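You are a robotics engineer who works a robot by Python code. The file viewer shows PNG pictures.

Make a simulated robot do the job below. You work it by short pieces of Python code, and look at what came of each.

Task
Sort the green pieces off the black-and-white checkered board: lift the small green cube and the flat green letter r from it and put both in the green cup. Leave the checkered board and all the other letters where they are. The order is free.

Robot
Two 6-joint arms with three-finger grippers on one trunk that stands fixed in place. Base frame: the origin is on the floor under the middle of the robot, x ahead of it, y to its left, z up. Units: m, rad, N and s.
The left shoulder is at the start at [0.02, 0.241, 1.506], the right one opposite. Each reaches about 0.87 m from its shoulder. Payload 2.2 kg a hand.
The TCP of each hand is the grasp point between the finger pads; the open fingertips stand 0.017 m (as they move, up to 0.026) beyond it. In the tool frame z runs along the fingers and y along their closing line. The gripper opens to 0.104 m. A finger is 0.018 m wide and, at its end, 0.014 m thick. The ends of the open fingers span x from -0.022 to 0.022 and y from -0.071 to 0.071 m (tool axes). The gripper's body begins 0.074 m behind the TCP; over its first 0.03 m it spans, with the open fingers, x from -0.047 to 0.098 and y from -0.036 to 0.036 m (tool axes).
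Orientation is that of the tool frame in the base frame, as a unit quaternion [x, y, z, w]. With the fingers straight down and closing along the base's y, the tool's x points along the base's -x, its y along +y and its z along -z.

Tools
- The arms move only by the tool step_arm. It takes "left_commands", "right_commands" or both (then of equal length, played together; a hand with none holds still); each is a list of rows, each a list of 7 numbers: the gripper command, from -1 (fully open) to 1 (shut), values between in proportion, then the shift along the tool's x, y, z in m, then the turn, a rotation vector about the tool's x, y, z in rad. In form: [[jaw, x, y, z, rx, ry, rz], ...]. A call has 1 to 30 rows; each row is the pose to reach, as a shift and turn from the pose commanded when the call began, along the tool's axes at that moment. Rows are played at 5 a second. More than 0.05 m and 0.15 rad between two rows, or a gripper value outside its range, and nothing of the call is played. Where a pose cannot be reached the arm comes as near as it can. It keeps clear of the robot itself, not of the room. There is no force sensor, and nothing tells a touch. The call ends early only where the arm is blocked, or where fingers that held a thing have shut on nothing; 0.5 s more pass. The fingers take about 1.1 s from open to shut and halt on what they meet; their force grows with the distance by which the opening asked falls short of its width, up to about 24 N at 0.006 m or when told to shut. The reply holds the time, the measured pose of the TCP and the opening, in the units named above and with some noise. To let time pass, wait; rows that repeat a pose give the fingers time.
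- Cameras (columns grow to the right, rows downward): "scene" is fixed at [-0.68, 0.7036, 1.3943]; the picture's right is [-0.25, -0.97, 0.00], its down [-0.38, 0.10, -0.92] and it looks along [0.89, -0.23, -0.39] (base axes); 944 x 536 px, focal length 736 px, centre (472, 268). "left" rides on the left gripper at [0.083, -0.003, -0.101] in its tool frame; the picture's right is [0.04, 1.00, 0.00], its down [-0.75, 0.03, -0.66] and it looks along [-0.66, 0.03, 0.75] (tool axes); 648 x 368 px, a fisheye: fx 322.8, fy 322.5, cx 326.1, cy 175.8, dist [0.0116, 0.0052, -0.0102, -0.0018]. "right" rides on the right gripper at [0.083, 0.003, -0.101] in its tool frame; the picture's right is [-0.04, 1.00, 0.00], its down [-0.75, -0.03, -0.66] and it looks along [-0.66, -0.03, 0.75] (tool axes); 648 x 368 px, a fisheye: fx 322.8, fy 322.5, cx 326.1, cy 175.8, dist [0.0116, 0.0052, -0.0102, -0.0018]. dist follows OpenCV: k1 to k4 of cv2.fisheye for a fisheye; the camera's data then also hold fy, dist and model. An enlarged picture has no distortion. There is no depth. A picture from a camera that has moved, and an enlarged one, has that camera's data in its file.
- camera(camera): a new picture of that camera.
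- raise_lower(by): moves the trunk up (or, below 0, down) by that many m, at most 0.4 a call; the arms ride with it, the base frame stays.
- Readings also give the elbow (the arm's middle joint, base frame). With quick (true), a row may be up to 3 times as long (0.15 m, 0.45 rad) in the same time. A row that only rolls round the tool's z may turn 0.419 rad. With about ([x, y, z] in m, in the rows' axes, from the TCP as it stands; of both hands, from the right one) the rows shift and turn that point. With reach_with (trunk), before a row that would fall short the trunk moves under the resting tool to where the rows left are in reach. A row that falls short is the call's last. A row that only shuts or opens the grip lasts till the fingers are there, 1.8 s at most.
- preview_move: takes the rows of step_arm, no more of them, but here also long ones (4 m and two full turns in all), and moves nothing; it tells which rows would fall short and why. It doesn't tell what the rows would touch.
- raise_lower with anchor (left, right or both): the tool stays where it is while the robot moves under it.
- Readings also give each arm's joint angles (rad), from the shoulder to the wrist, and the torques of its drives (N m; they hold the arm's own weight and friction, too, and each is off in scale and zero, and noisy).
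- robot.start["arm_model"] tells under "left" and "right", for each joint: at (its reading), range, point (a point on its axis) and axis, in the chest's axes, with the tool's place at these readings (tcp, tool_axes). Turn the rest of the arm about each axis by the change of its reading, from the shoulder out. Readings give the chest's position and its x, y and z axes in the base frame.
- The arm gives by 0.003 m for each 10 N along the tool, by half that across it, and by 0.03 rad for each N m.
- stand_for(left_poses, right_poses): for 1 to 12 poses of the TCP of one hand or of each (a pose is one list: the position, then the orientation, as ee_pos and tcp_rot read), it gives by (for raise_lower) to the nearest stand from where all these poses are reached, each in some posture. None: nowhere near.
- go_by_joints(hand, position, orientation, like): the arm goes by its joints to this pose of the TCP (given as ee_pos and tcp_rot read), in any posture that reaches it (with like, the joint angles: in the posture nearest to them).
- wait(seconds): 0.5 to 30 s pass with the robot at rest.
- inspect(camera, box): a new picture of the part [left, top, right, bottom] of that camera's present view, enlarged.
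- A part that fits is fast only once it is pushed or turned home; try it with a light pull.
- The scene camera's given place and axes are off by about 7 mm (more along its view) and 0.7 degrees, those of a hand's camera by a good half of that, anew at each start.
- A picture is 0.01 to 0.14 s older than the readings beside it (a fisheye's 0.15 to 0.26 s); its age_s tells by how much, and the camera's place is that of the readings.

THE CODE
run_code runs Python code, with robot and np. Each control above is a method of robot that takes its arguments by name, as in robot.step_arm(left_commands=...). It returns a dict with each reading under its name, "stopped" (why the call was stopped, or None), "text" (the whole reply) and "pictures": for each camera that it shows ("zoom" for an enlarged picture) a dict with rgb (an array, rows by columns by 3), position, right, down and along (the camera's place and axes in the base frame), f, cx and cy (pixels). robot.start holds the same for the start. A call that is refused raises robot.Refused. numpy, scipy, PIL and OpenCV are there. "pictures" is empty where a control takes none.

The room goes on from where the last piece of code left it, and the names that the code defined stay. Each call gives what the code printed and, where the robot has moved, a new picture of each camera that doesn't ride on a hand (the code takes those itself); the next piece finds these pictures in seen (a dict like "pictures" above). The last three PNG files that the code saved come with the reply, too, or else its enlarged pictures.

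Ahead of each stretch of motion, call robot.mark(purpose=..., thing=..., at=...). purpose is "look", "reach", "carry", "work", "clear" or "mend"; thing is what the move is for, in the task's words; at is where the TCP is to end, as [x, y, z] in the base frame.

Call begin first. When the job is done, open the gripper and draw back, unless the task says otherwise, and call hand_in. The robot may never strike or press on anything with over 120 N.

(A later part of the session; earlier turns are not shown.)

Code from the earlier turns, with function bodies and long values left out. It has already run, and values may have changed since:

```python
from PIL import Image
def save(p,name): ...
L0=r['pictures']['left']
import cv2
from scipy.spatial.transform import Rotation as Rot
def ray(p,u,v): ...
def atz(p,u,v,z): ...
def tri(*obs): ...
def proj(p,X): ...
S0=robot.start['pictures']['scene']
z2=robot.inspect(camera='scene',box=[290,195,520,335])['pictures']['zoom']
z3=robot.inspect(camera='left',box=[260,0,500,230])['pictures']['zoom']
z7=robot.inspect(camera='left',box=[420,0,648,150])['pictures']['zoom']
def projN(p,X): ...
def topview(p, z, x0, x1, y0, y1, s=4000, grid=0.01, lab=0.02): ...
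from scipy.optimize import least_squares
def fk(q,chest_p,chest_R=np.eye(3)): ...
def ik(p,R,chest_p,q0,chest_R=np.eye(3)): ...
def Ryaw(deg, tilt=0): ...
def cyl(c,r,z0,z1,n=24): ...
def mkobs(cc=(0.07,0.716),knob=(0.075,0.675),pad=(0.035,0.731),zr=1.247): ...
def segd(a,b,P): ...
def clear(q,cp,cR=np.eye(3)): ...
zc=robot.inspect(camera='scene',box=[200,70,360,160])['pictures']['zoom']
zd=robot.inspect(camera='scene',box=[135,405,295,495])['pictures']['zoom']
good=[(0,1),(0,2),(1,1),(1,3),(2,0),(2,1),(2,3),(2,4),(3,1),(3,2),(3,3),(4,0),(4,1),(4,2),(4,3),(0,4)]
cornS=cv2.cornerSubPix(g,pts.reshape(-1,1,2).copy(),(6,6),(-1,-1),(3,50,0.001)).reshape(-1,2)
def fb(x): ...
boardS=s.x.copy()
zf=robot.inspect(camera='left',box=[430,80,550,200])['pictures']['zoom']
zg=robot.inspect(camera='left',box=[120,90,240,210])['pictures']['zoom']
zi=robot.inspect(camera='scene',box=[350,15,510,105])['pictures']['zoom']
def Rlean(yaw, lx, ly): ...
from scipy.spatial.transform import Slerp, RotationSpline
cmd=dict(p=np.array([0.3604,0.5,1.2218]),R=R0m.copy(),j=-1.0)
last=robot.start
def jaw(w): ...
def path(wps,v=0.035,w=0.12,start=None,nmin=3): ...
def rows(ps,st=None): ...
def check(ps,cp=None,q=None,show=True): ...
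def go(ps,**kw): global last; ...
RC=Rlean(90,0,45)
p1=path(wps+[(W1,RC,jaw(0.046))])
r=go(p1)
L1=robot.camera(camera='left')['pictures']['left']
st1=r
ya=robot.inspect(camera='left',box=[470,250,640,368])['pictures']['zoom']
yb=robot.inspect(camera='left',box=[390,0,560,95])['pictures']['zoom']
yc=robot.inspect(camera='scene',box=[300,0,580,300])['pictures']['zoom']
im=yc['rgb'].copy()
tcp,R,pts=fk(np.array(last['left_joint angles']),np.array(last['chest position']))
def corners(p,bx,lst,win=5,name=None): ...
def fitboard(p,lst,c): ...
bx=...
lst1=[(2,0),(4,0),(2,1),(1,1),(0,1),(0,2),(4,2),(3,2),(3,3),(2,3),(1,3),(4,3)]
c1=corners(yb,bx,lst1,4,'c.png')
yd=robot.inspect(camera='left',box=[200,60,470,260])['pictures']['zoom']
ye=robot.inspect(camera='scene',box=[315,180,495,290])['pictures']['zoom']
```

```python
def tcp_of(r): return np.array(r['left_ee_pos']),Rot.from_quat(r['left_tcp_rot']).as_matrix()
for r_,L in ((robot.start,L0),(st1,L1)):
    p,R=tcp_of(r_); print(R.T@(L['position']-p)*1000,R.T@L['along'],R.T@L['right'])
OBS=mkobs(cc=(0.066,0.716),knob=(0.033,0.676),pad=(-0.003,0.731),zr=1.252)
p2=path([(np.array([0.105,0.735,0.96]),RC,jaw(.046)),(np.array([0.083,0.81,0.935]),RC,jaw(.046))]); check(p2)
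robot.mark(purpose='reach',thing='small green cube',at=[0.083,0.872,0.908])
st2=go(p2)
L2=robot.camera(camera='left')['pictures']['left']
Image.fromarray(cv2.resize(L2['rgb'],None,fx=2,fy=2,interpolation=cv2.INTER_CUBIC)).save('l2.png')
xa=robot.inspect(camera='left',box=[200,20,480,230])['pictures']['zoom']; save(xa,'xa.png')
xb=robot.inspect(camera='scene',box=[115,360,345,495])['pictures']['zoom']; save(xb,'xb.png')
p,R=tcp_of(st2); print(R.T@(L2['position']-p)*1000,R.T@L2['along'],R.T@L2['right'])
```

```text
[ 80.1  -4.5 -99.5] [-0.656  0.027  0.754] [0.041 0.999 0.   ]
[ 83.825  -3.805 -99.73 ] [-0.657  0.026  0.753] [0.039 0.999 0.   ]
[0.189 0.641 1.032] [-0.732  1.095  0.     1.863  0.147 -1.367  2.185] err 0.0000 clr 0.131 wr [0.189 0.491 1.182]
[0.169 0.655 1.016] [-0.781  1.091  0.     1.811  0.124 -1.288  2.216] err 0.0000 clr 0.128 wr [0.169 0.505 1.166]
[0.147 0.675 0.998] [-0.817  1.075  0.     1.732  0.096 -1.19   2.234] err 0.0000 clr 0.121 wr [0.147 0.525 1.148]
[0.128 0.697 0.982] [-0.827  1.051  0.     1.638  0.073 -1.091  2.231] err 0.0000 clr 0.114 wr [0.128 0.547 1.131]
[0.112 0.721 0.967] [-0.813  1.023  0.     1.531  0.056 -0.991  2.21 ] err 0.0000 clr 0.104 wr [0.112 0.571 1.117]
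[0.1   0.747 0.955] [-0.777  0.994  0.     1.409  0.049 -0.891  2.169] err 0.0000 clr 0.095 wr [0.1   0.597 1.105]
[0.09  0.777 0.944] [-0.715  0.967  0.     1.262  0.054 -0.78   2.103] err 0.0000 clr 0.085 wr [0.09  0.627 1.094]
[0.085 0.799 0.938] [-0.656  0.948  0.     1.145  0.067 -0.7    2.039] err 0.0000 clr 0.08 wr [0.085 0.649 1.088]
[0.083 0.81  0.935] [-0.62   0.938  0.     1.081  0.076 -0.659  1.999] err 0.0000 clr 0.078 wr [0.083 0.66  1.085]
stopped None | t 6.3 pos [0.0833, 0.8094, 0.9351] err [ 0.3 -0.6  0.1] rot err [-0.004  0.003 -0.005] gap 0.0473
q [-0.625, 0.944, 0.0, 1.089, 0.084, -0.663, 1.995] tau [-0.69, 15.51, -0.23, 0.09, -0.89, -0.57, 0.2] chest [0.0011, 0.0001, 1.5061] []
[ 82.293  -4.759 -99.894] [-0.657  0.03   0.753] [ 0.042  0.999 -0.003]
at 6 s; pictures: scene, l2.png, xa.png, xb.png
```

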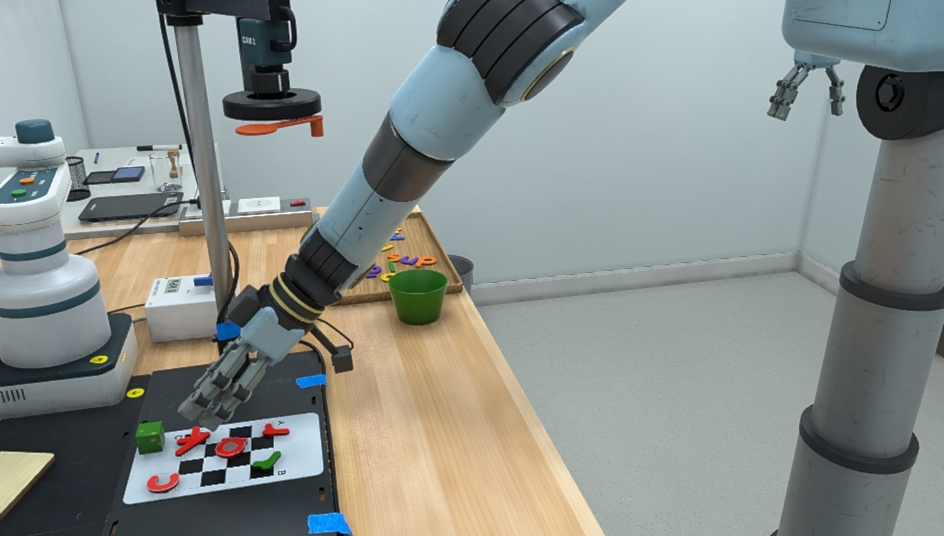

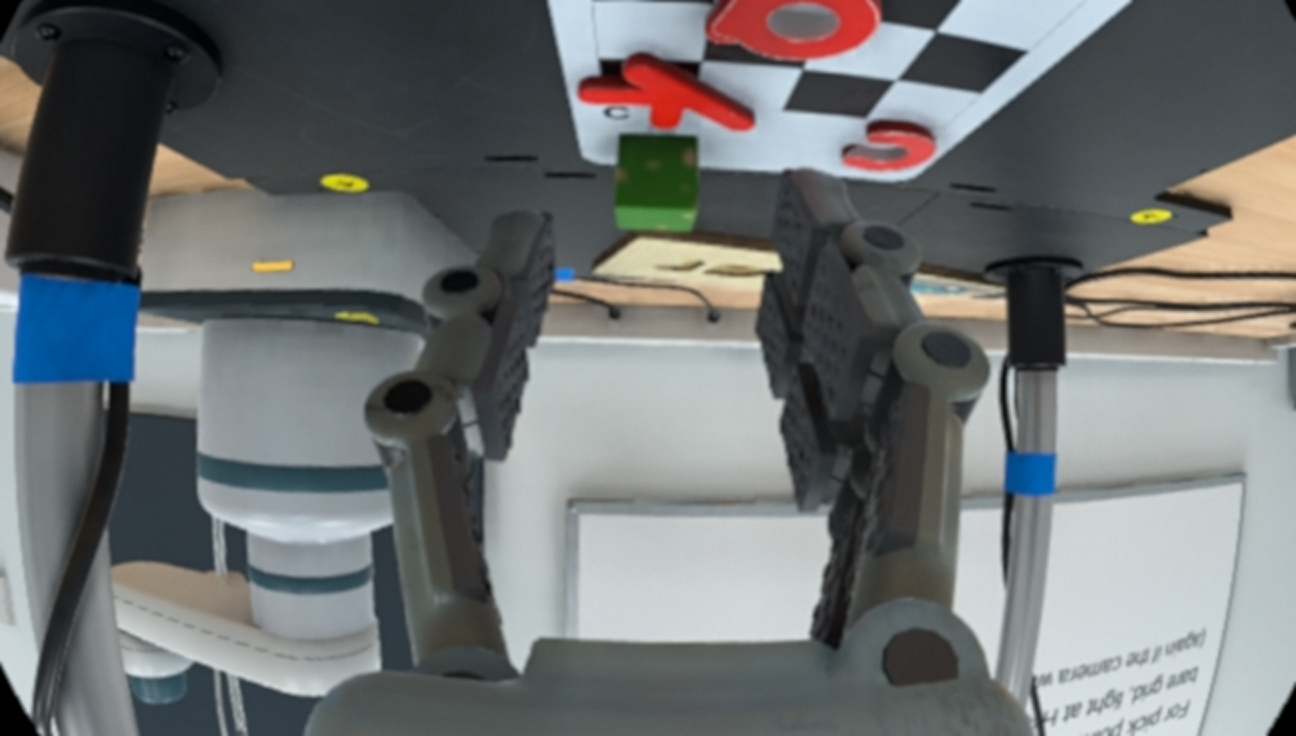

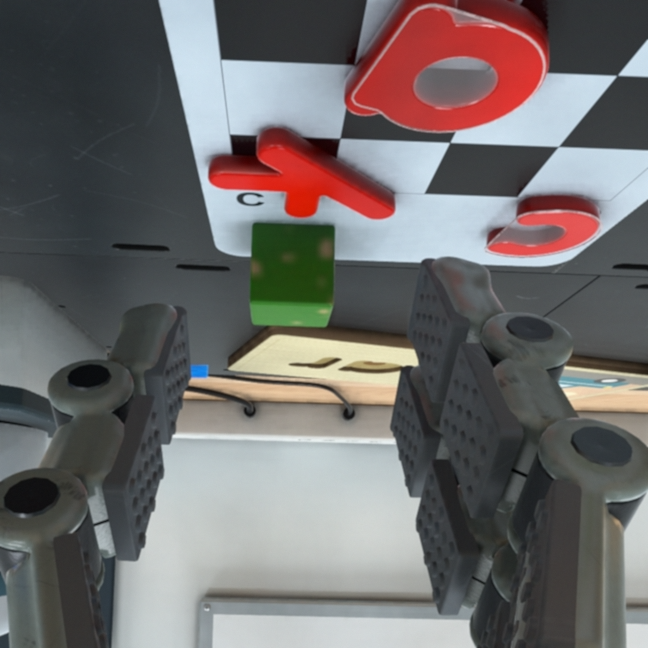

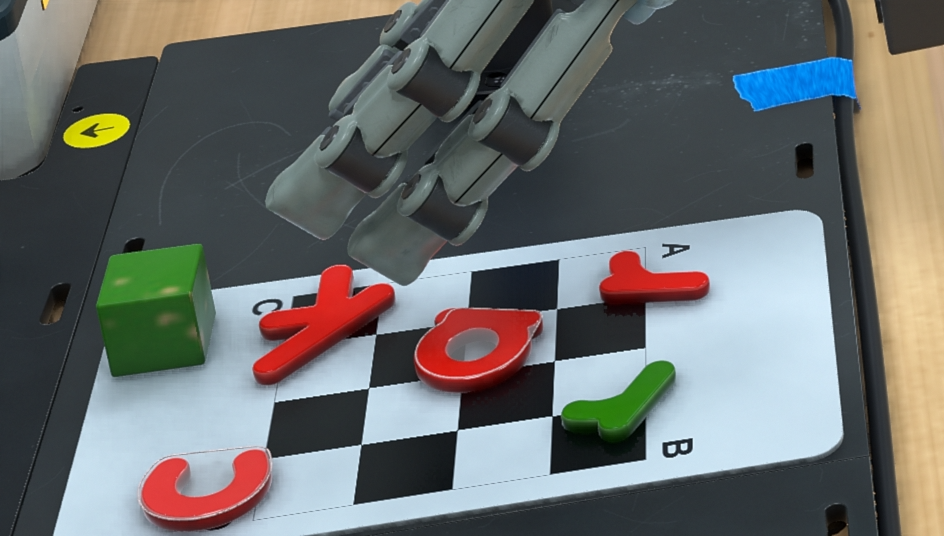

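```python
xc=robot.inspect(camera='left',box=[270,0,530,110])['pictures']['zoom']
lst=[(0,2),(0,3),(1,3),(2,3),(3,2),(3,3),(2,4),(3,4)]
bx=fitboard(xa,lst,np.array([(221,59),(231,135),(340,139),(450,143),(618,75),(557,147),(425,193),(517,196)],float))
lst2=[(0,2),(0,3),(1,3),(2,3),(3,2),(3,3),(2,4),(4,2),(4,3),(0,1),(2,1),(3,1),(4,1)]
lst2=[ij_ for ij_ in lst2 if (lambda u:(10<u[0]<638 and 10<u[1]<638))(proj(xc,bx[:3]+np.array([-0.025*ij_[0],0.025*ij_[1],0])))]
c2=corners(xc,bx,lst2,5,'c.png'); bx2=fitboard(xc,lst2,c2)
def inboard(p,bx):
    R=Rot.from_rotvec(bx[3:6]).as_matrix(); q=dict(p); q['position']=R.T@(p['position']-bx[:3])
    for k in ('right','down','along'): q[k]=R.T@p[k]
    return q
xaB=inboard(xa,bx2); xbB=inboard(xb,boardS)
print('cube near bottom (board frame)',atz(xaB,253,223,0)*1000,atz(xaB,335,226,0)*1000)
print('cube -x bottom',atz(xbB,112,377,0)*1000,atz(xbB,205,364,0)*1000)
print('cube top corner',tri((xaB,334,303),(xbB,192,293))[0]*1000)
print('cam in board',xaB['position']*1000, proj(inboard(seen['scene'],boardS),xaB['position']))
# fingertips in the nominal tool frame
def camtool(p):
    q=dict(p); q['position']=np.array([0.0825,-0.0035,-0.1005]); q['along']=np.array([-0.6565,0.0266,0.7539]); q['right']=np.array([0.0405,0.9992,0]); q['down']=np.cross(q['along'],q['right']); return q
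def atx(p,u,v,x):
    o,d=ray(p,u,v); return o+d*(x-o[0])/d[0]
print('tips now',atx(camtool(xa),423,260,0.022)*1000,atx(camtool(xa),186,307,0.009)*1000,atx(camtool(xa),402,367,-0.004)*1000)
print('tips open',atx(camtool(zf),860-648,178,0.022)*1000,atx(camtool(zg),426,185,0.009)*1000,atx(camtool(zf),778-648,387,-0.004)*1000)
print(fk(np.array(last['left_joint angles']),np.array(last['chest position']))[0])
```

```text
[ 98.762 745.497 867.375] [ 0.005 -0.003  0.249] 1.8469169739590825 0.7508064430408523
[ 98.937 745.379 867.324] [-0.008  0.136  0.256] 0.5621006690590207 0.1928288421250207
cube near bottom (board frame) [ -3.939 122.514   0.   ] [-28.577 122.61    0.   ]
cube -x bottom [-27.519 145.39    0.   ] [-27.623 120.825   0.   ]
cube top corner [-28.459 120.218  24.492]
cam in board [-11.918 -64.738  80.639] [323.998 361.858]
tips now [22.    29.01  33.408] [  9.    -23.741  32.149] [-4.    28.034 30.035]
tips open [22.    67.94  25.463] [  9.    -62.303  23.883] [-4.    66.326 22.118]
[0.084 0.81  0.937]
at 6 s; pictures: c.png
```

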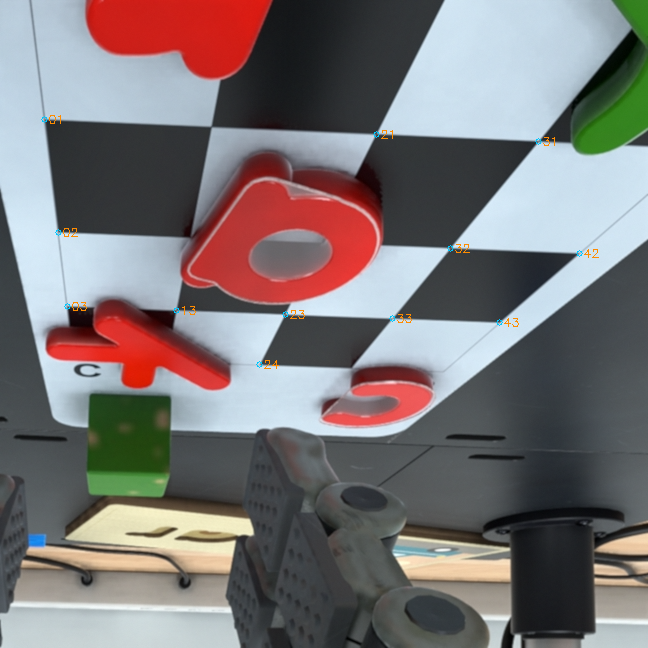

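```python
print('low corner, board frame',[a*1000 if i==0 else np.array(a)*1000 for i,a in enumerate(tri((xaB,424,260),(xbB,408,276)))])
def stpose(r,c=None):
    p,R=tcp_of(r)
    return p,R
ST=[stpose(robot.start),stpose(st1),stpose(st2)]
Rc0=np.stack([camtool(xa)[k] for k in ('right','down','along')],1); U,_,V=np.linalg.svd(Rc0); Rc0=U@V; pc0=np.array([0.083,-0.003,-0.101])
Rs0=np.stack([S0[k] for k in ('right','down','along')],1); U,_,V=np.linalg.svd(Rs0); Rs0=U@V; ps0=S0['position'].copy()
def withpose(p,pos,R):
    q=dict(p); q['position']=pos; q['right'],q['down'],q['along']=R.T; return q
# landmarks in the tool frame: initial value, prior sigma
LM={'d2':([0.022,0.066,-0.012],[.002,.01,.01]),'m2':([0.022,0.058,-0.045],[.002,.01,.01]),'b2':([0.025,0.025,-0.083],[.005,.01,.01]),
    'd1':([0.009,-0.066,-0.012],[.002,.01,.01]),'m1':([0.009,-0.058,-0.045],[.002,.01,.01]),
    't2':([0.0212,0.062,0.0165],[.0007,.01,.0007]),'t1':([0.0082,-0.062,0.0165],[.0007,.01,.0007]),
    'u2':([0.0212,0.0245,0.0255],[.0007,.001,.0007]),'u1':([0.0082,-0.0245,0.0255],[.0007,.001,.0007]),
    'e_lo':([0.013,0.031,0.0255],[.0005,.002,.001]),'e_up':([-0.013,0.031,0.0255],[.0005,.002,.001])}
OB=[('s',zi,0,'d2',(227,337),1.5),('s',zi,0,'m2',(264,205),1.5),('s',zi,0,'b2',(398,35),2.5),('s',zi,0,'d1',(752,309),1.5),('s',zi,0,'m1',(713,185),1.5),('s',zi,0,'t2',(241,475),2.5),('s',zi,0,'t1',(745,444),2.5),
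    ('h',zf,0,'d2',(399,343),2),('h',zf,0,'m2',(470,587),2),('h',zg,0,'d1',(252,368),2),('h',L0,0,'m1',(151,217),1),('h',L0,0,'b2',(461,331),2),('h',zf,0,'t2',(218,179),4),('h',zg,0,'t1',(420,185),4),
    ('h',xa,2,'u2',(425,260),2),('h',xa,2,'u1',(184,307),2),
    ('s',ye,1,'e_lo',(209,489),3),('s',ye,1,'e_up',(129,430),3),('s',xb,2,'e_lo',(376,270),3),('s',xb,2,'e_up',(294,224),3)]
for ij_,c in zip(good,cornS): OB.append(('s',zd,0,ij_,c,0.4))
for ij_,c in zip(lst1,c1): OB.append(('h',yb,1,ij_,c,0.4))
for ij_,c in zip(lst2,c2): OB.append(('h',xc,2,ij_,c,0.4))
for ij_,c in [((0,0),(345,78)),((0,1),(379,80)),((0,2),(412,81.5))]: OB.append(('h',z7,0,ij_,c,1))
WP={'go':((z2,(364,133)),(z3,(209,544))),'pa':((z2,(349,282)),(z3,(276,346))),'op':((z2,(559,249)),(z3,(130,363))),'pa2':((z2,(256,261)),(z3,(323,394)))}
def bundle():
    names=list(LM); n=len(ST)
    def unpack(x):
        return dict(s=(ps0+x[0:3],Rot.from_rotvec(x[3:6]).as_matrix()@Rs0),h=(pc0+x[6:9],Rot.from_rotvec(x[9:12]).as_matrix()@Rc0),b=x[12:16],
          st=[(ST[i][0]+x[16+6*i:19+6*i],Rot.from_rotvec(x[19+6*i:22+6*i]).as_matrix()@ST[i][1]) for i in range(n)],
          lm={k:np.array(LM[k][0])+x[16+6*n+3*i:19+6*n+3*i] for i,k in enumerate(names)})
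    def cam(M,kind,p,i):
        if kind=='s': return withpose(p,*M['s'])
        return withpose(p,M['st'][i][0]+M['st'][i][1]@M['h'][0],M['st'][i][1]@M['h'][1])
    def f(x):
        M=unpack(x); r=[]
        Rb=Rot.from_euler('z',M['b'][3]).as_matrix()
        for kind,p,i,k,uv,sg in OB:
            X=M['st'][i][0]+M['st'][i][1]@M['lm'][k] if isinstance(k,str) else M['b'][:3]+Rb@np.array([-0.025*k[0],0.025*k[1],0])
            r+=list((np.array(projN(cam(M,kind,p,i),X))-uv)/sg)
        for (a,ua),(b,ub) in WP.values():
            o1,d1=ray(cam(M,'s',a,0),*ua);o2,d2=ray(cam(M,'h',b,0),*ub);nn=np.cross(d1,d2); r.append((o1-o2)@nn/np.linalg.norm(nn)/0.001)
        r+=list(x[0:3]/0.007)+list(x[3:6]/0.008)+list(x[6:9]/0.004)+list(x[9:12]/0.005)
        for i in range(n): r+=list(x[16+6*i:19+6*i]/0.0007)+list(x[19+6*i:22+6*i]/0.002)
        for i,k in enumerate(names): r+=list(x[16+6*n+3*i:19+6*n+3*i]/np.array(LM[k][1]))
        for a,b in SYM:
            r+=[(M['lm'][a][1]+M['lm'][b][1])/0.0004,(M['lm'][a][2]-M['lm'][b][2])/0.0004,(M['lm'][a][0]-M['lm'][b][0]-0.013)/0.0006]
        return np.array(r)
    x0=np.zeros(16+6*n+3*len(names)); x0[12:16]=[0.098,0.745,0.87,0]
    s=least_squares(f,x0,x_scale=0.001,loss='soft_l1',f_scale=2); M=unpack(s.x); sd=np.sqrt(np.diag(np.linalg.inv(s.jac.T@s.jac)))
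    print('scene',s.x[:3]*1000,np.degrees(s.x[3:6]),'hand',s.x[6:9]*1000,np.degrees(s.x[9:12]))
    print('board',s.x[12:15]*1000,np.degrees(s.x[15]),'sd',sd[12:15]*1000,'rms',s.fun.std(),'max',np.abs(s.fun).max(),np.abs(s.fun).argmax(),2*len(OB))
    for i in range(n): print(' st',i,s.x[16+6*i:22+6*i]*1000)
    print({k:(v*1000).round(1).tolist() for k,v in M['lm'].items()})
    M['cam']=lambda kind,p,i=0: cam(M,kind,p,i)
    return M
SYM=[('d2','d1'),('m2','m1'),('t2','t1'),('u2','u1')]
M=bundle()
```

```text
low corner, board frame [array([-42.175,  61.637,  31.318]), array([1.444, 1.444])]
scene [12.036 -4.932 -6.658] [0.089 0.277 0.17 ] hand [-6.078 -1.784  1.744] [ 0.236 -0.019  0.04 ]
board [ 99.586 750.738 870.523] -0.06366803898985567 sd [0.516 0.62  0.594] rms 0.4480832194822673 max 1.7193769167540687 130 126
 st 0 [ 0.152 -0.48   0.639 -0.929 -0.186 -0.677]
 st 1 [-0.099 -0.398 -0.488 -0.795 -0.484  0.634]
 st 2 [-0.145  1.137 -0.061  0.643  0.947  0.654]
{'d2': [22.7, 63.2, -14.8], 'm2': [22.9, 53.5, -43.3], 'b2': [23.1, 21.9, -79.3], 'd1': [9.7, -63.2, -14.8], 'm1': [10.0, -53.6, -43.3], 't2': [21.2, 61.0, 16.6], 't1': [8.2, -61.1, 16.7], 'u2': [20.9, 25.0, 25.3], 'u1': [7.9, -24.9, 25.3], 'e_lo': [13.1, 31.2, 25.6], 'e_up': [-12.9, 31.3, 25.8]}
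at 6 s; pictures: none, as the robot has not moved
```

```python
G=np.array([0.0838,0.8745,0.9078])
p3=path([(np.array([0.0838,0.854,0.922]),RC,jaw(.046)),(G,RC,jaw(.046))],v=0.016); check(p3)
p3.append((G,RC,jaw(0.018)))
pv=robot.preview_move(left_commands=rows(p3))['text']; print(pv)
if pv.startswith('every'):
    robot.mark(purpose='reach',thing='small green cube',at=G.tolist())
    st3=go(p3)
    wa=robot.inspect(camera='left',box=[220,40,460,220])['pictures']['zoom']; save(wa,'wa.png')
    wb=robot.inspect(camera='scene',box=[100,370,300,490])['pictures']['zoom']; save(wb,'wb.png')
```

```text
[0.083 0.816 0.934] [-0.599  0.935  0.     1.048  0.084 -0.64   1.975] err 0.0000 clr 0.076 wr [0.083 0.666 1.084]
[0.083 0.827 0.932] [-0.552  0.924  0.     0.978  0.098 -0.6    1.923] err 0.0000 clr 0.074 wr [0.084 0.677 1.082]
[0.084 0.84  0.928] [-0.481  0.907  0.     0.876  0.113 -0.545  1.848] err 0.0000 clr 0.074 wr [0.084 0.69  1.078]
[0.084 0.852 0.923] [-0.396  0.887  0.     0.756  0.127 -0.483  1.762] err 0.0000 clr 0.075 wr [0.084 0.702 1.073]
[0.084 0.864 0.916] [-0.282  0.862  0.     0.596  0.142 -0.402  1.652] err 0.0000 clr 0.078 wr [0.084 0.714 1.066]
[0.084 0.871 0.911] [-0.16   0.84   0.     0.426  0.156 -0.317  1.542] err 0.0000 clr 0.083 wr [0.084 0.721 1.061]
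[0.084 0.875 0.908] [-0.024  0.824  0.     0.233  0.18  -0.22   1.412] err 0.0000 clr 0.088 wr [0.084 0.724 1.058]
every row is in reach
stopped None | t 9.2 pos [0.0851, 0.8734, 0.9073] err [ 1.3 -1.1 -0.5] rot err [0.004 0.003 0.001] gap 0.026
q [-0.093, 0.831, 0.0, 0.337, 0.147, -0.274, 1.497] tau [1.7, 19.37, 0.15, 0.24, -0.42, 0.04, 0.05] chest [0.0011, 0.0, 1.5061] []
at 9 s; pictures: scene, wa.png, wb.png
```

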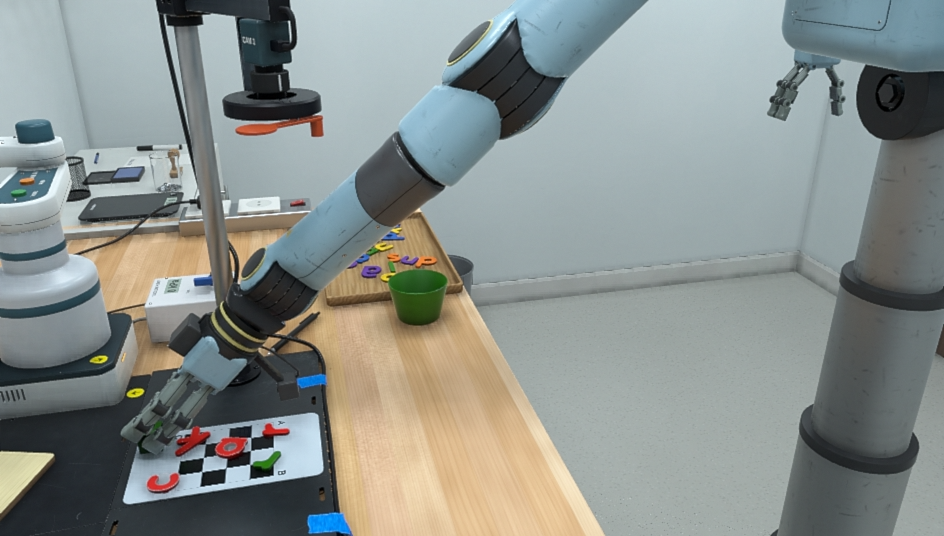

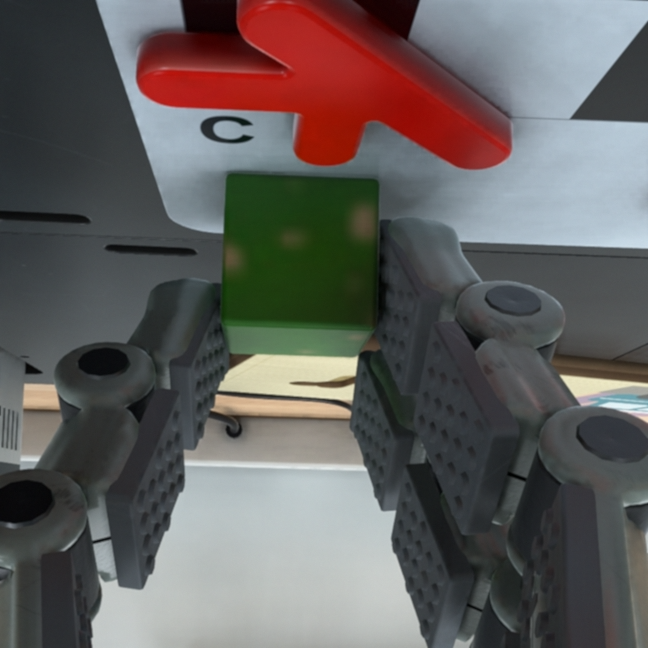

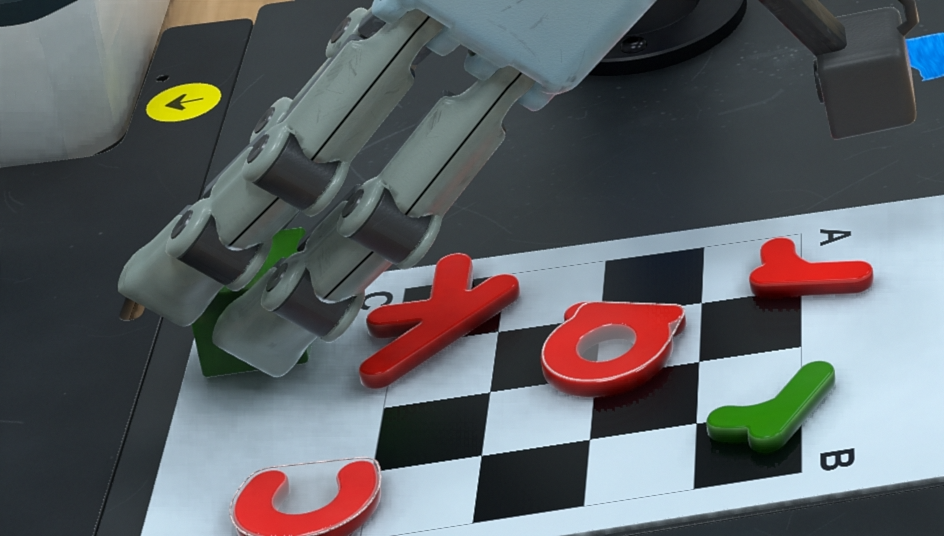

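```python
z2c=M['cam']('s',z2); z3c=M['cam']('h',z3,0)
rimS=[(406,332),(636,328),(520,284),(522,378),(440,297),(605,295),(450,367),(600,362)]; rimH=[(143,55),(333,40),(230,160),(162,122),(303,123),(155,0),(328,0)]
def fr(x): return [np.linalg.norm(atz(p,*uv,x[2])[:2]-x[:2])-x[3] for p,l in ((z2c,rimS),(z3c,rimH)) for uv in l]
s=least_squares(fr,[0.345,0.53,0.93,0.045]); print(s.x*1000,s.fun*1000); CUP=s.x.copy()
for z in (0.86,0.865): print([atz(z2c,*uv,z) for uv in [(525,499),(444,466),(607,462)]])
def toolcam(p): return withpose(p,*M['h'])
print('caps in grasp',atx(toolcam(wa),512,300,0.0227)*1000,atx(toolcam(wa),102,361,0.0097)*1000,atx(toolcam(wa),611,437,0.0229)*1000)
print('tips in grasp',atx(toolcam(wa),385,221,0.021)*1000,atx(toolcam(wa),217,284,0.008)*1000)
cubeT=RC.T@(np.array([0.0838,0.8842,0.883])-G); print('cube in tool',cubeT)
RU=Ryaw(60)
over=np.r_[CUP[:2],CUP[2]+0.06]
p4=path([(np.array([0.0838,0.85,0.927]),RC,cmd['j']),(np.array([0.105,0.735,0.965]),RC,cmd['j']),(np.array([0.21,0.615,1.0]),Slerp([0,1],Rot.from_matrix([RC,RU]))(0.4).as_matrix(),cmd['j']),(over,RU,cmd['j'])]); check(p4)
print(robot.preview_move(left_commands=rows(p4))['text'])
```

```text
[349.302 530.01  921.526  45.707] [ 0.431 -0.023 -1.236  0.892  1.529  0.188 -1.193 -0.028 -0.245 -0.48   0.282  0.224 -0.741 -0.007  0.407]
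[array([0.32 , 0.536, 0.86 ]), array([0.357, 0.563, 0.86 ]), array([0.344, 0.497, 0.86 ])]
[array([0.311, 0.537, 0.865]), array([0.347, 0.564, 0.865]), array([0.334, 0.499, 0.865])]
caps in grasp [22.7   29.028 -3.093] [  9.7   -29.443  -2.731] [ 22.9    33.502 -32.863]
tips in grasp [21.    14.099 24.681] [  8.    -14.189  24.724]
cube in tool [ 0.011 -0.     0.024]
[0.084 0.864 0.917] [-0.282  0.863  0.     0.596  0.146 -0.401  1.649] err 0.0000 clr 0.078 wr [0.084 0.714 1.067]
[0.084 0.842 0.931] [-0.488  0.916  0.     0.881  0.125 -0.546  1.845] err 0.0000 clr 0.07 wr [0.084 0.692 1.081]
[0.087 0.81  0.943] [-0.645  0.965  0.     1.117  0.099 -0.679  2.012] err 0.0000 clr 0.07 wr [0.087 0.66  1.093]
[0.094 0.777 0.953] [-0.746  1.002  0.     1.299  0.079 -0.799  2.125] err 0.0000 clr 0.078 wr [0.094 0.627 1.103]
[0.102 0.745 0.962] [-0.805  1.025  0.     1.442  0.066 -0.908  2.194] err 0.0000 clr 0.091 wr [0.102 0.595 1.112]
[0.113 0.717 0.971] [-0.864  1.079  0.     1.561  0.116 -0.959  2.216] err 0.0000 clr 0.097 wr [0.111 0.573 1.127]
[0.131 0.69  0.981] [-0.906  1.153  0.     1.66   0.202 -0.98   2.211] err 0.0000 clr 0.101 wr [0.126 0.557 1.146]
[0.154 0.664 0.99 ] [-0.906  1.212  0.     1.735  0.294 -1.     2.173] err 0.0000 clr 0.105 wr [0.147 0.542 1.163]
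[0.18  0.64  0.997] [-0.854  1.228  0.     1.782  0.385 -1.028  2.079] err 0.0000 clr 0.109 wr [0.171 0.53  1.177]
[0.206 0.618 1.   ] [-0.754  1.187  0.     1.8    0.463 -1.076  1.929] err 0.0000 clr 0.114 wr [0.196 0.52  1.188]
[0.232 0.598 1.   ] [-0.644  1.135  0.     1.787  0.568 -1.11   1.738] err 0.0000 clr 0.116 wr [0.221 0.518 1.196]
[0.259 0.579 0.998] [-0.509  1.059  0.     1.746  0.663 -1.173  1.528] err 0.0000 clr 0.119 wr [0.248 0.518 1.201]
[0.287 0.561 0.995] [-0.358  0.965  0.     1.677  0.73  -1.259  1.323] err 0.0000 clr 0.129 wr [0.279 0.52  1.203]
[0.318 0.545 0.989] [-0.2    0.865  0.     1.575  0.766 -1.352  1.132] err 0.0000 clr 0.147 wr [0.313 0.524 1.201]
[0.339 0.535 0.984] [-0.092  0.798  0.     1.485  0.775 -1.409  1.011] err 0.0000 clr 0.163 wr [0.337 0.528 1.196]
[0.349 0.53  0.982] [-0.037  0.766  0.     1.433  0.774 -1.435  0.951] err 0.0000 clr 0.172 wr [0.349 0.53  1.194]
every row is in reach
at 9 s; pictures: scene
```

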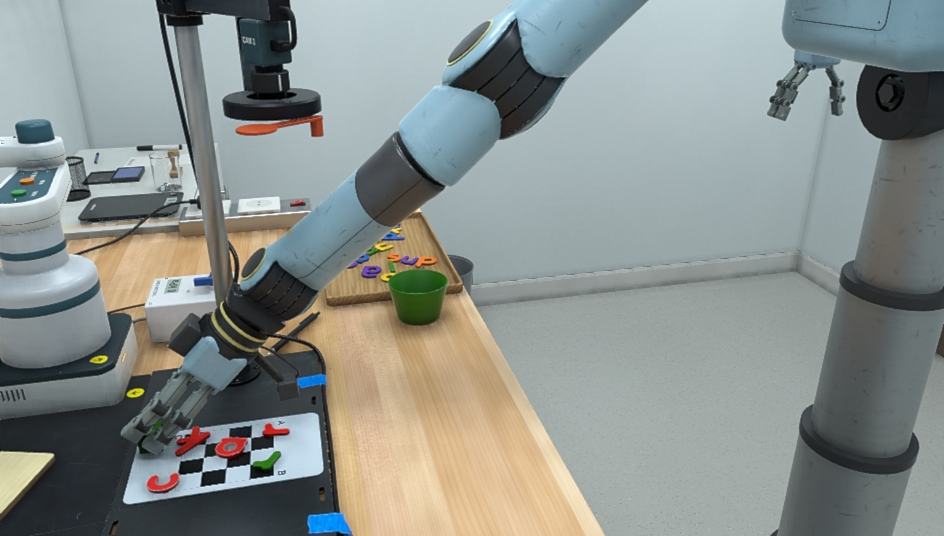

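```python
over=np.r_[CUP[:2],CUP[2]+0.058]-0.003*RU[:,1]
j=cmd['j']
p4=[(np.array([0.0838,0.872,0.9125]),RC,j),(np.array([0.0838,0.866,0.920]),RC,j)]
p4+=path([(np.array([0.0838,0.84,0.931]),RC,j),(np.array([0.105,0.735,0.965]),RC,j),(np.array([0.21,0.615,1.0]),Slerp([0,1],Rot.from_matrix([RC,RU]))(0.4).as_matrix(),j),(over,RU,j)],start=dict(p=p4[-1][0],R=RC,j=j))
robot.mark(purpose='carry',thing='small green cube',at=[float(over[0]),float(over[1]),0.927])
st4=go(p4)
va=robot.inspect(camera='left',box=[200,0,480,220])['pictures']['zoom']
vb=robot.inspect(camera='scene',box=[330,220,520,335])['pictures']['zoom']
def hcam(p,r=None):
    if r is None: P,R=cmd['p'],cmd['R']
    else: P,R=tcp_of(r)
    return withpose(p,P+R@M['h'][0],R@M['h'][1])
def overlay(p,P,name):
    im=p['rgb'].copy()
    for X in P: cv2.circle(im,tuple(np.round(proj(p,X)).astype(int)),2,(255,0,255),-1)
    Image.fromarray(im).save(name)
rim=[[CUP[0]+CUP[3]*np.cos(a),CUP[1]+CUP[3]*np.sin(a),CUP[2]] for a in np.linspace(0,6.28,36)]
overlay(hcam(va,st4),rim,'va.png'); overlay(M['cam']('s',vb),rim,'vb.png')
vc=robot.inspect(camera='scene',box=[110,390,340,520])['pictures']['zoom']; save(vc,'vc.png')
```

```text
stopped None | t 13.4 pos [0.3519, 0.5268, 0.9802] err [ 0.    -1.71   0.674] rot err [ 0.006 -0.003 -0.002] gap 0.026
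q [-0.03, 0.754, 0.0, 1.436, 0.752, -1.438, 0.953] tau [8.98, 14.4, 0.16, 5.88, -0.12, 0.04, 0.15] chest [0.001, 0.0002, 1.5061] []
at 13 s; pictures: scene, va.png, vb.png, vc.png
```

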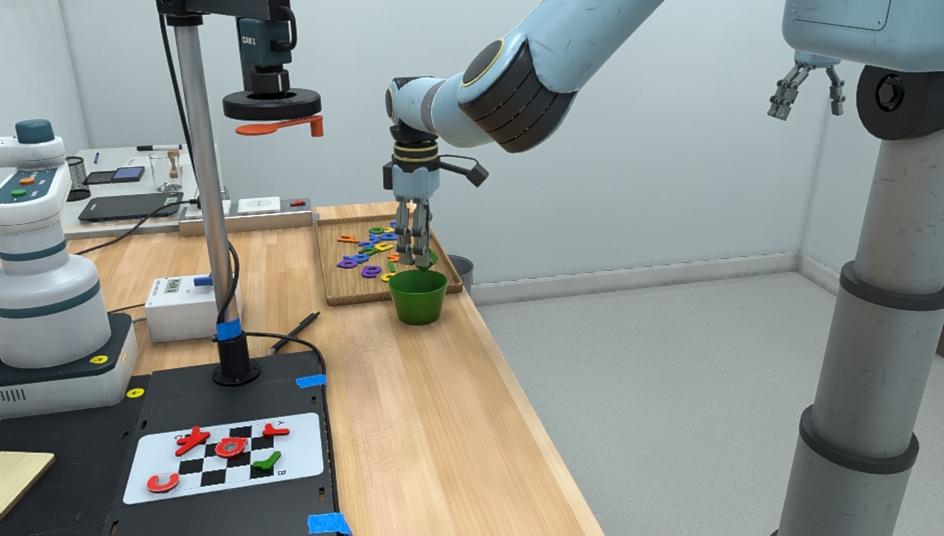

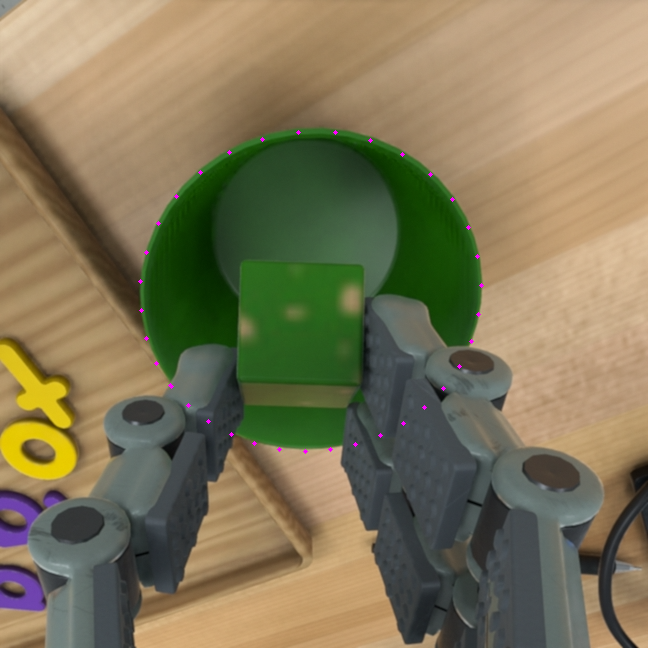

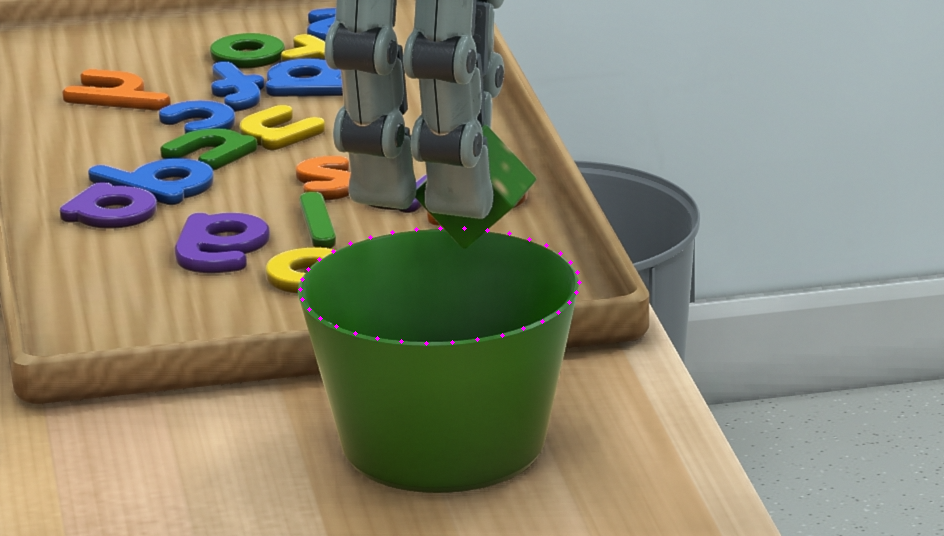

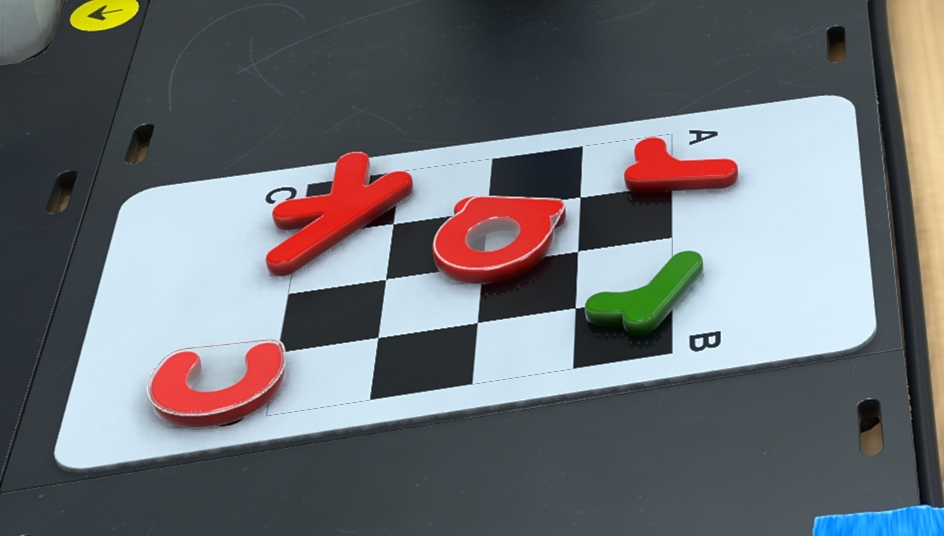

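```python
inn=np.r_[over[:2]+[0,0.0005],CUP[2]+0.005]
robot.mark(purpose='carry',thing='small green cube',at=inn.tolist())
p5=path([(inn,RU,cmd['j'])],v=0.02); p5.append((inn,RU,jaw(0.0315)))
st5=go(p5)
ua=robot.inspect(camera='left',box=[180,0,500,260])['pictures']['zoom']; save(ua,'ua.png')
zr=robot.inspect(camera='scene',box=[180,410,340,500])['pictures']['zoom']
zrc=M['cam']('s',zr); BZ=M['b'][2]
t1=topview(zrc,BZ+0.005,-0.01,0.10,0.71,0.83,s=5500,lab=0.01); t2=topview(M['cam']('h',yb,1),BZ+0.005,-0.01,0.10,0.71,0.83,s=5500,lab=0.01)
Image.fromarray(np.hstack([t1,t2])).save('top.png')
```

```text
stopped None | t 14.9 pos [0.3529, 0.5284, 0.9261] err [ 1.    -0.61  -0.426] rot err [-0.005  0.001 -0.002] gap 0.0311
q [0.031, 0.653, 0.0, 1.244, 0.677, -1.344, 0.843] tau [8.88, 12.66, -0.39, 5.72, -0.13, 0.02, 0.02] chest [0.0013, 0.0001, 1.5061] []
at 15 s; pictures: scene, ua.png, top.png
```

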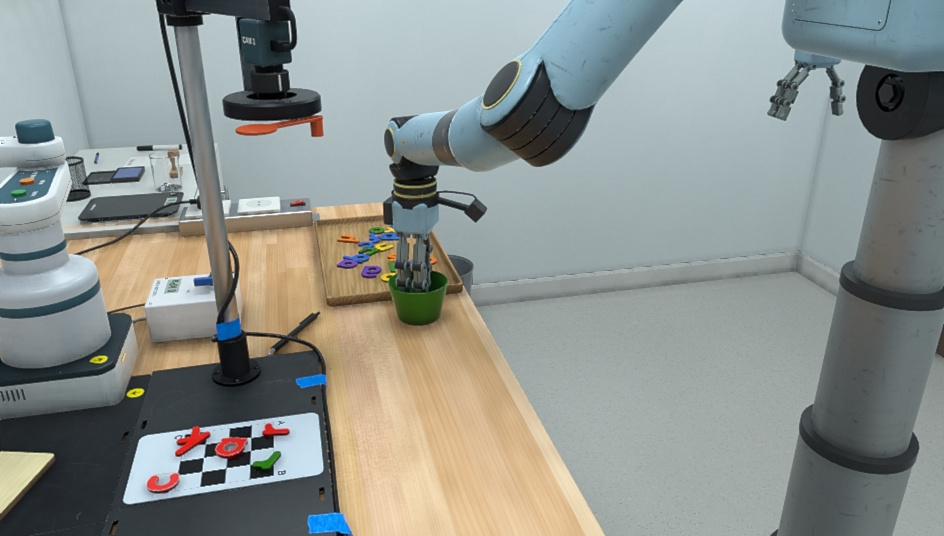

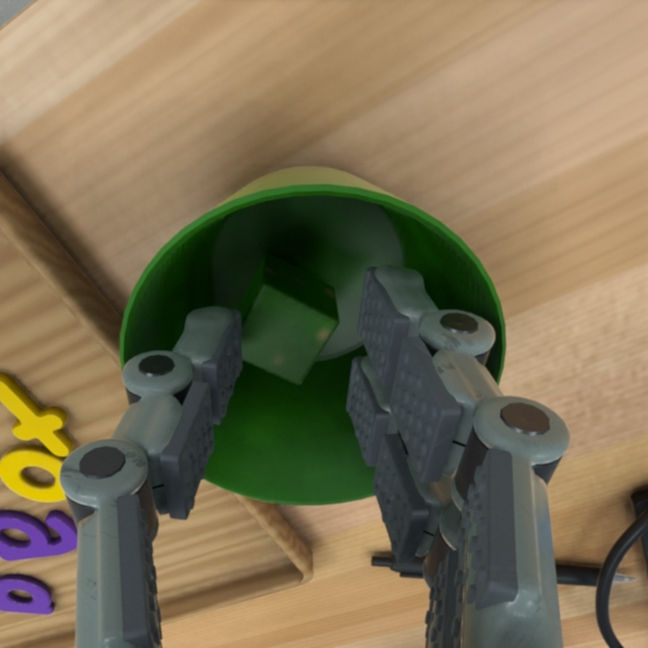

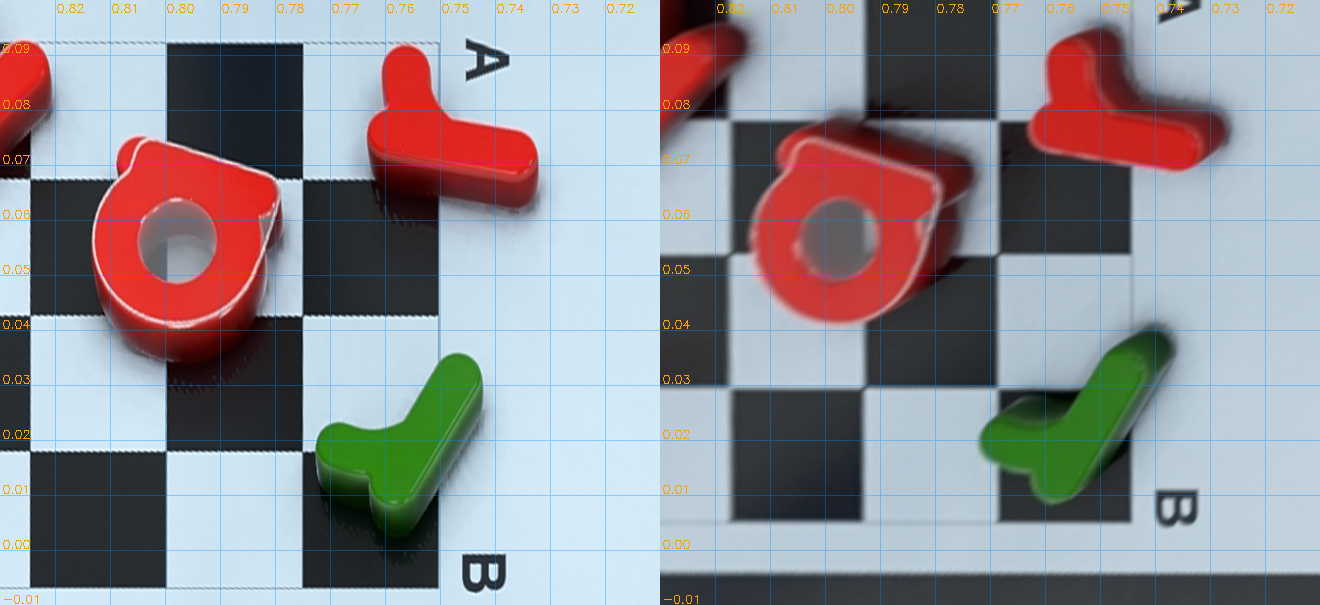

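```python
zcc=M['cam']('s',zc); yac=M['cam']('h',ya,1)
pad=tri((zcc,332,362),(yac,225,255)); kt=tri((zcc,686,298),(yac,258,365)); kb=tri((zcc,692,390),(yac,255,322)); print(pad,kt,kb)
def circ(c,r,n=24): return [np.array(c)+[r*np.cos(a),r*np.sin(a),0] for a in np.linspace(0,6.283,n,endpoint=False)]
rp=124*((pad[0]-zcc['position'])@zcc['along'])/zcc['f']*0.965; rk=38*((kb[0]-zcc['position'])@zcc['along'])/zcc['f']; print(rp,rk)
o,d=ray(zcc,429,252); rc=o+d*(0.07-o[0])/d[0]; print(rc)
P=circ(pad[0],rp)+circ(kb[0],rk,12)+circ(rc,0.047,40)
overlay(zcc,P,'a.png'); overlay(yac,P,'b.png')
OBS=np.vstack([cyl(rc,0.048,rc[2],rc[2]+0.017,48),cyl(rc,0.03,rc[2]+0.017,1.38),cyl(kb[0],rk,kb[0][2],kt[0][2]),cyl(pad[0],rp,pad[0][2],pad[0][2]+0.004),np.linspace(pad[0],kt[0],12),cyl((0.23,0.797),0.02,0.87,1.42)]+
   [cyl(np.array([0.23,0.797])*(1-s)+rc[:2]*s,0.018,1.30 if s>1 else 1.325,1.38,8) for s in np.linspace(0,1.25,11)])
def Rl(yaw,az,deg):
    # fingers lean by deg toward azimuth az
    a=np.radians(az); return Rot.from_rotvec(np.radians(deg)*np.array([np.sin(a),-np.cos(a),0])).as_matrix()@Ryaw(yaw)
for nm,yaw,az,c,ext in (('AC',-60,30,[0.0196,0.7576],0.024),('stem',147.5,57.5,[0.0284,0.749],0.0225)):
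  for deg in (0,3,5,8,10):
    o=[]
    for dz,up in ((0,0),(0,0.007),(0,0.015),(-0.02,0),(-0.02,0.007),(0.015,0)):
        cp=np.array([0.001,0,1.506+dz]); R=Rl(yaw,az,deg); p=np.r_[c,BZ+0.0015+up]-ext*R[:,2]; q,e=ik(p,R,cp,[-0.47,0.97,0,0.58,1.7,-.84,-2 if yaw<0 else 1.4]); o.append(clear(q,cp).min() if e<1e-3 else np.nan)
    print(nm,deg,np.array(o),q)
```

```text
(array([0.007, 0.727, 1.241]), [np.float64(0.0015247991036751443), np.float64(0.001524799103675218)]) (array([0.044, 0.672, 1.24 ]), [np.float64(0.0014707966870901304), np.float64(0.0014707966870901538)]) (array([0.043, 0.673, 1.225]), [np.float64(0.0005701765739904724), np.float64(0.0005701765739903036)])
0.01798809414394777 0.0061538338648755905
[0.07  0.713 1.243]
AC 0 [0.06  0.059 0.051 0.061 0.054 0.051] [-0.234  0.909  0.     0.3    1.629 -0.877 -2.42 ]
AC 3 [0.068 0.062 0.055 0.064 0.057 0.064] [-0.372  0.919  0.     0.445  1.735 -0.805 -2.378]
AC 5 [0.071 0.065 0.058 0.067 0.06  0.071] [-0.431  0.922  0.     0.501  1.798 -0.758 -2.38 ]
AC 8 [0.077 0.071 0.064 0.073 0.066 0.079] [-0.5    0.923  0.     0.561  1.892 -0.691 -2.408]
AC 10 [0.081 0.075 0.069 0.077 0.071 0.084] [-0.537  0.921  0.     0.591  1.956 -0.65  -2.439]
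stem 0 [0.058 0.055 0.052 0.06  0.055 0.054] [-0.345  0.919  0.     0.473  1.625 -0.847  1.338]
stem 3 [0.065 0.062 0.056 0.064 0.057 0.062] [-0.462  0.93   0.     0.607  1.667 -0.753  1.413]
stem 5 [0.069 0.066 0.058 0.067 0.06  0.068] [-0.52   0.935  0.     0.672  1.683 -0.691  1.45 ]
stem 8 [0.075 0.071 0.064 0.072 0.065 0.075] [-0.592  0.939  0.     0.752  1.694 -0.6    1.498]
stem 10 [0.079 0.075 0.068 0.076 0.069 0.08 ] [-0.631  0.94   0.     0.796  1.693 -0.542  1.527]
at 15 s; pictures: a.png, b.png
```

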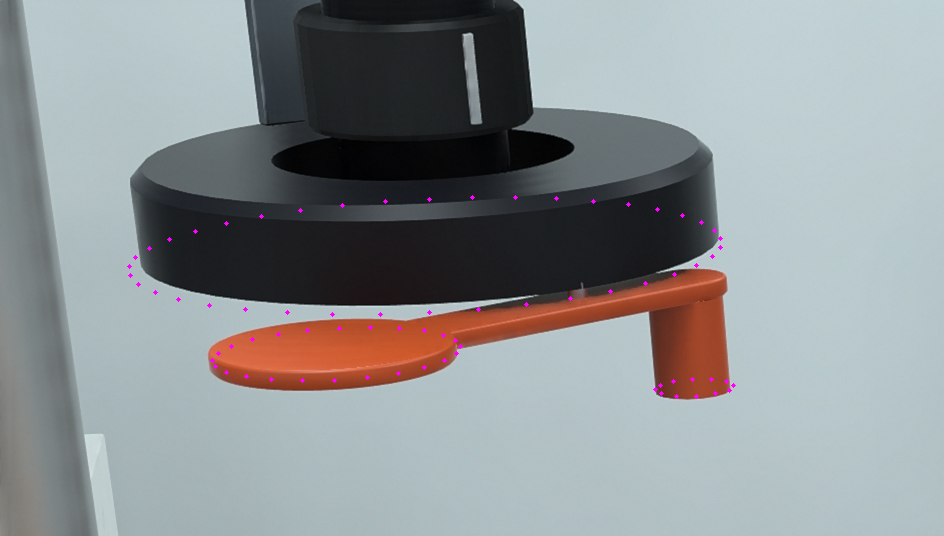

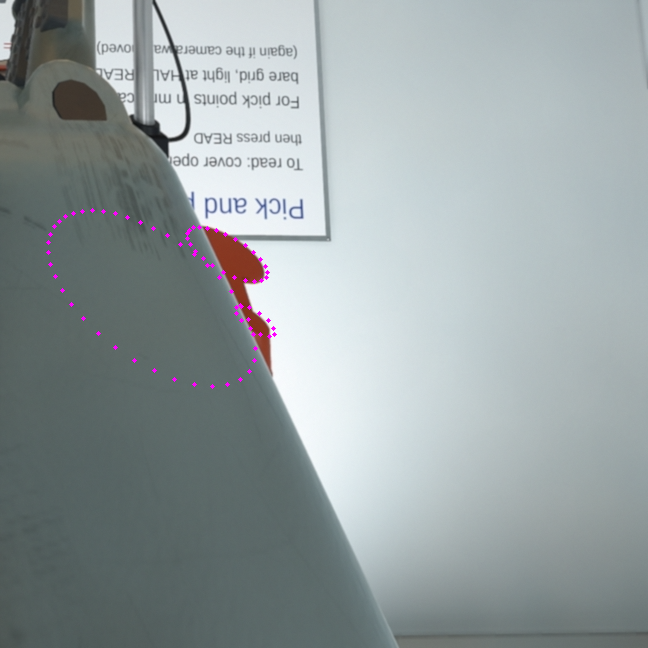

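```python
def sideview(p,x,y0,y1,z0,z1,s=9000):
    H,W=int((z1-z0)*s),int((y1-y0)*s); vv,uu=np.mgrid[0:H,0:W]
    X=np.stack([np.full(vv.shape,x),y0+uu/s,z0+vv/s],-1); u,v=projN(p,X)
    im=cv2.remap(p['rgb'],u.astype(np.float32),v.astype(np.float32),cv2.INTER_CUBIC); ov=im.copy()
    for z in np.arange(np.ceil(z0/.005)*.005,z1,.005): cv2.line(ov,(0,int(round((z-z0)*s))),(W,int(round((z-z0)*s))),(0,140,255),1); cv2.putText(ov,'%.0f'%(z*1000),(2,int((z-z0)*s)-2),0,.4,(255,0,0),1)
    for y in np.arange(np.ceil(y0/.005)*.005,y1,.005): cv2.line(ov,(int(round((y-y0)*s)),0),(int(round((y-y0)*s)),H),(0,140,255),1); cv2.putText(ov,'%.0f'%(y*1000),(int((y-y0)*s)+2,12),0,.4,(255,0,0),1)
    return cv2.addWeighted(im,.5,ov,.5,0)
def intool(p,P,R):
    q=dict(p); q['position']=R.T@(p['position']-P)
    for k in ('right','down','along'): q[k]=R.T@p[k]
    return q
ziT=intool(M['cam']('s',zi),*M['st'][0])
ub=robot.inspect(camera='left',box=[335,65,445,175])['pictures']['zoom']
ims=[sideview(ziT,0.021,0.042,0.082,-0.025,0.035),sideview(toolcam(zf),0.021,0.042,0.082,-0.025,0.035),sideview(toolcam(xa),0.021,0.015,0.055,-0.025,0.035),sideview(toolcam(ub),0.021,0.005,0.045,-0.025,0.035)]
Image.fromarray(np.hstack([i[:535,:355] for i in ims])).save('side.png'); save(ub,'ub.png')
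```

```text
at 15 s; pictures: side.png, ub.png
```

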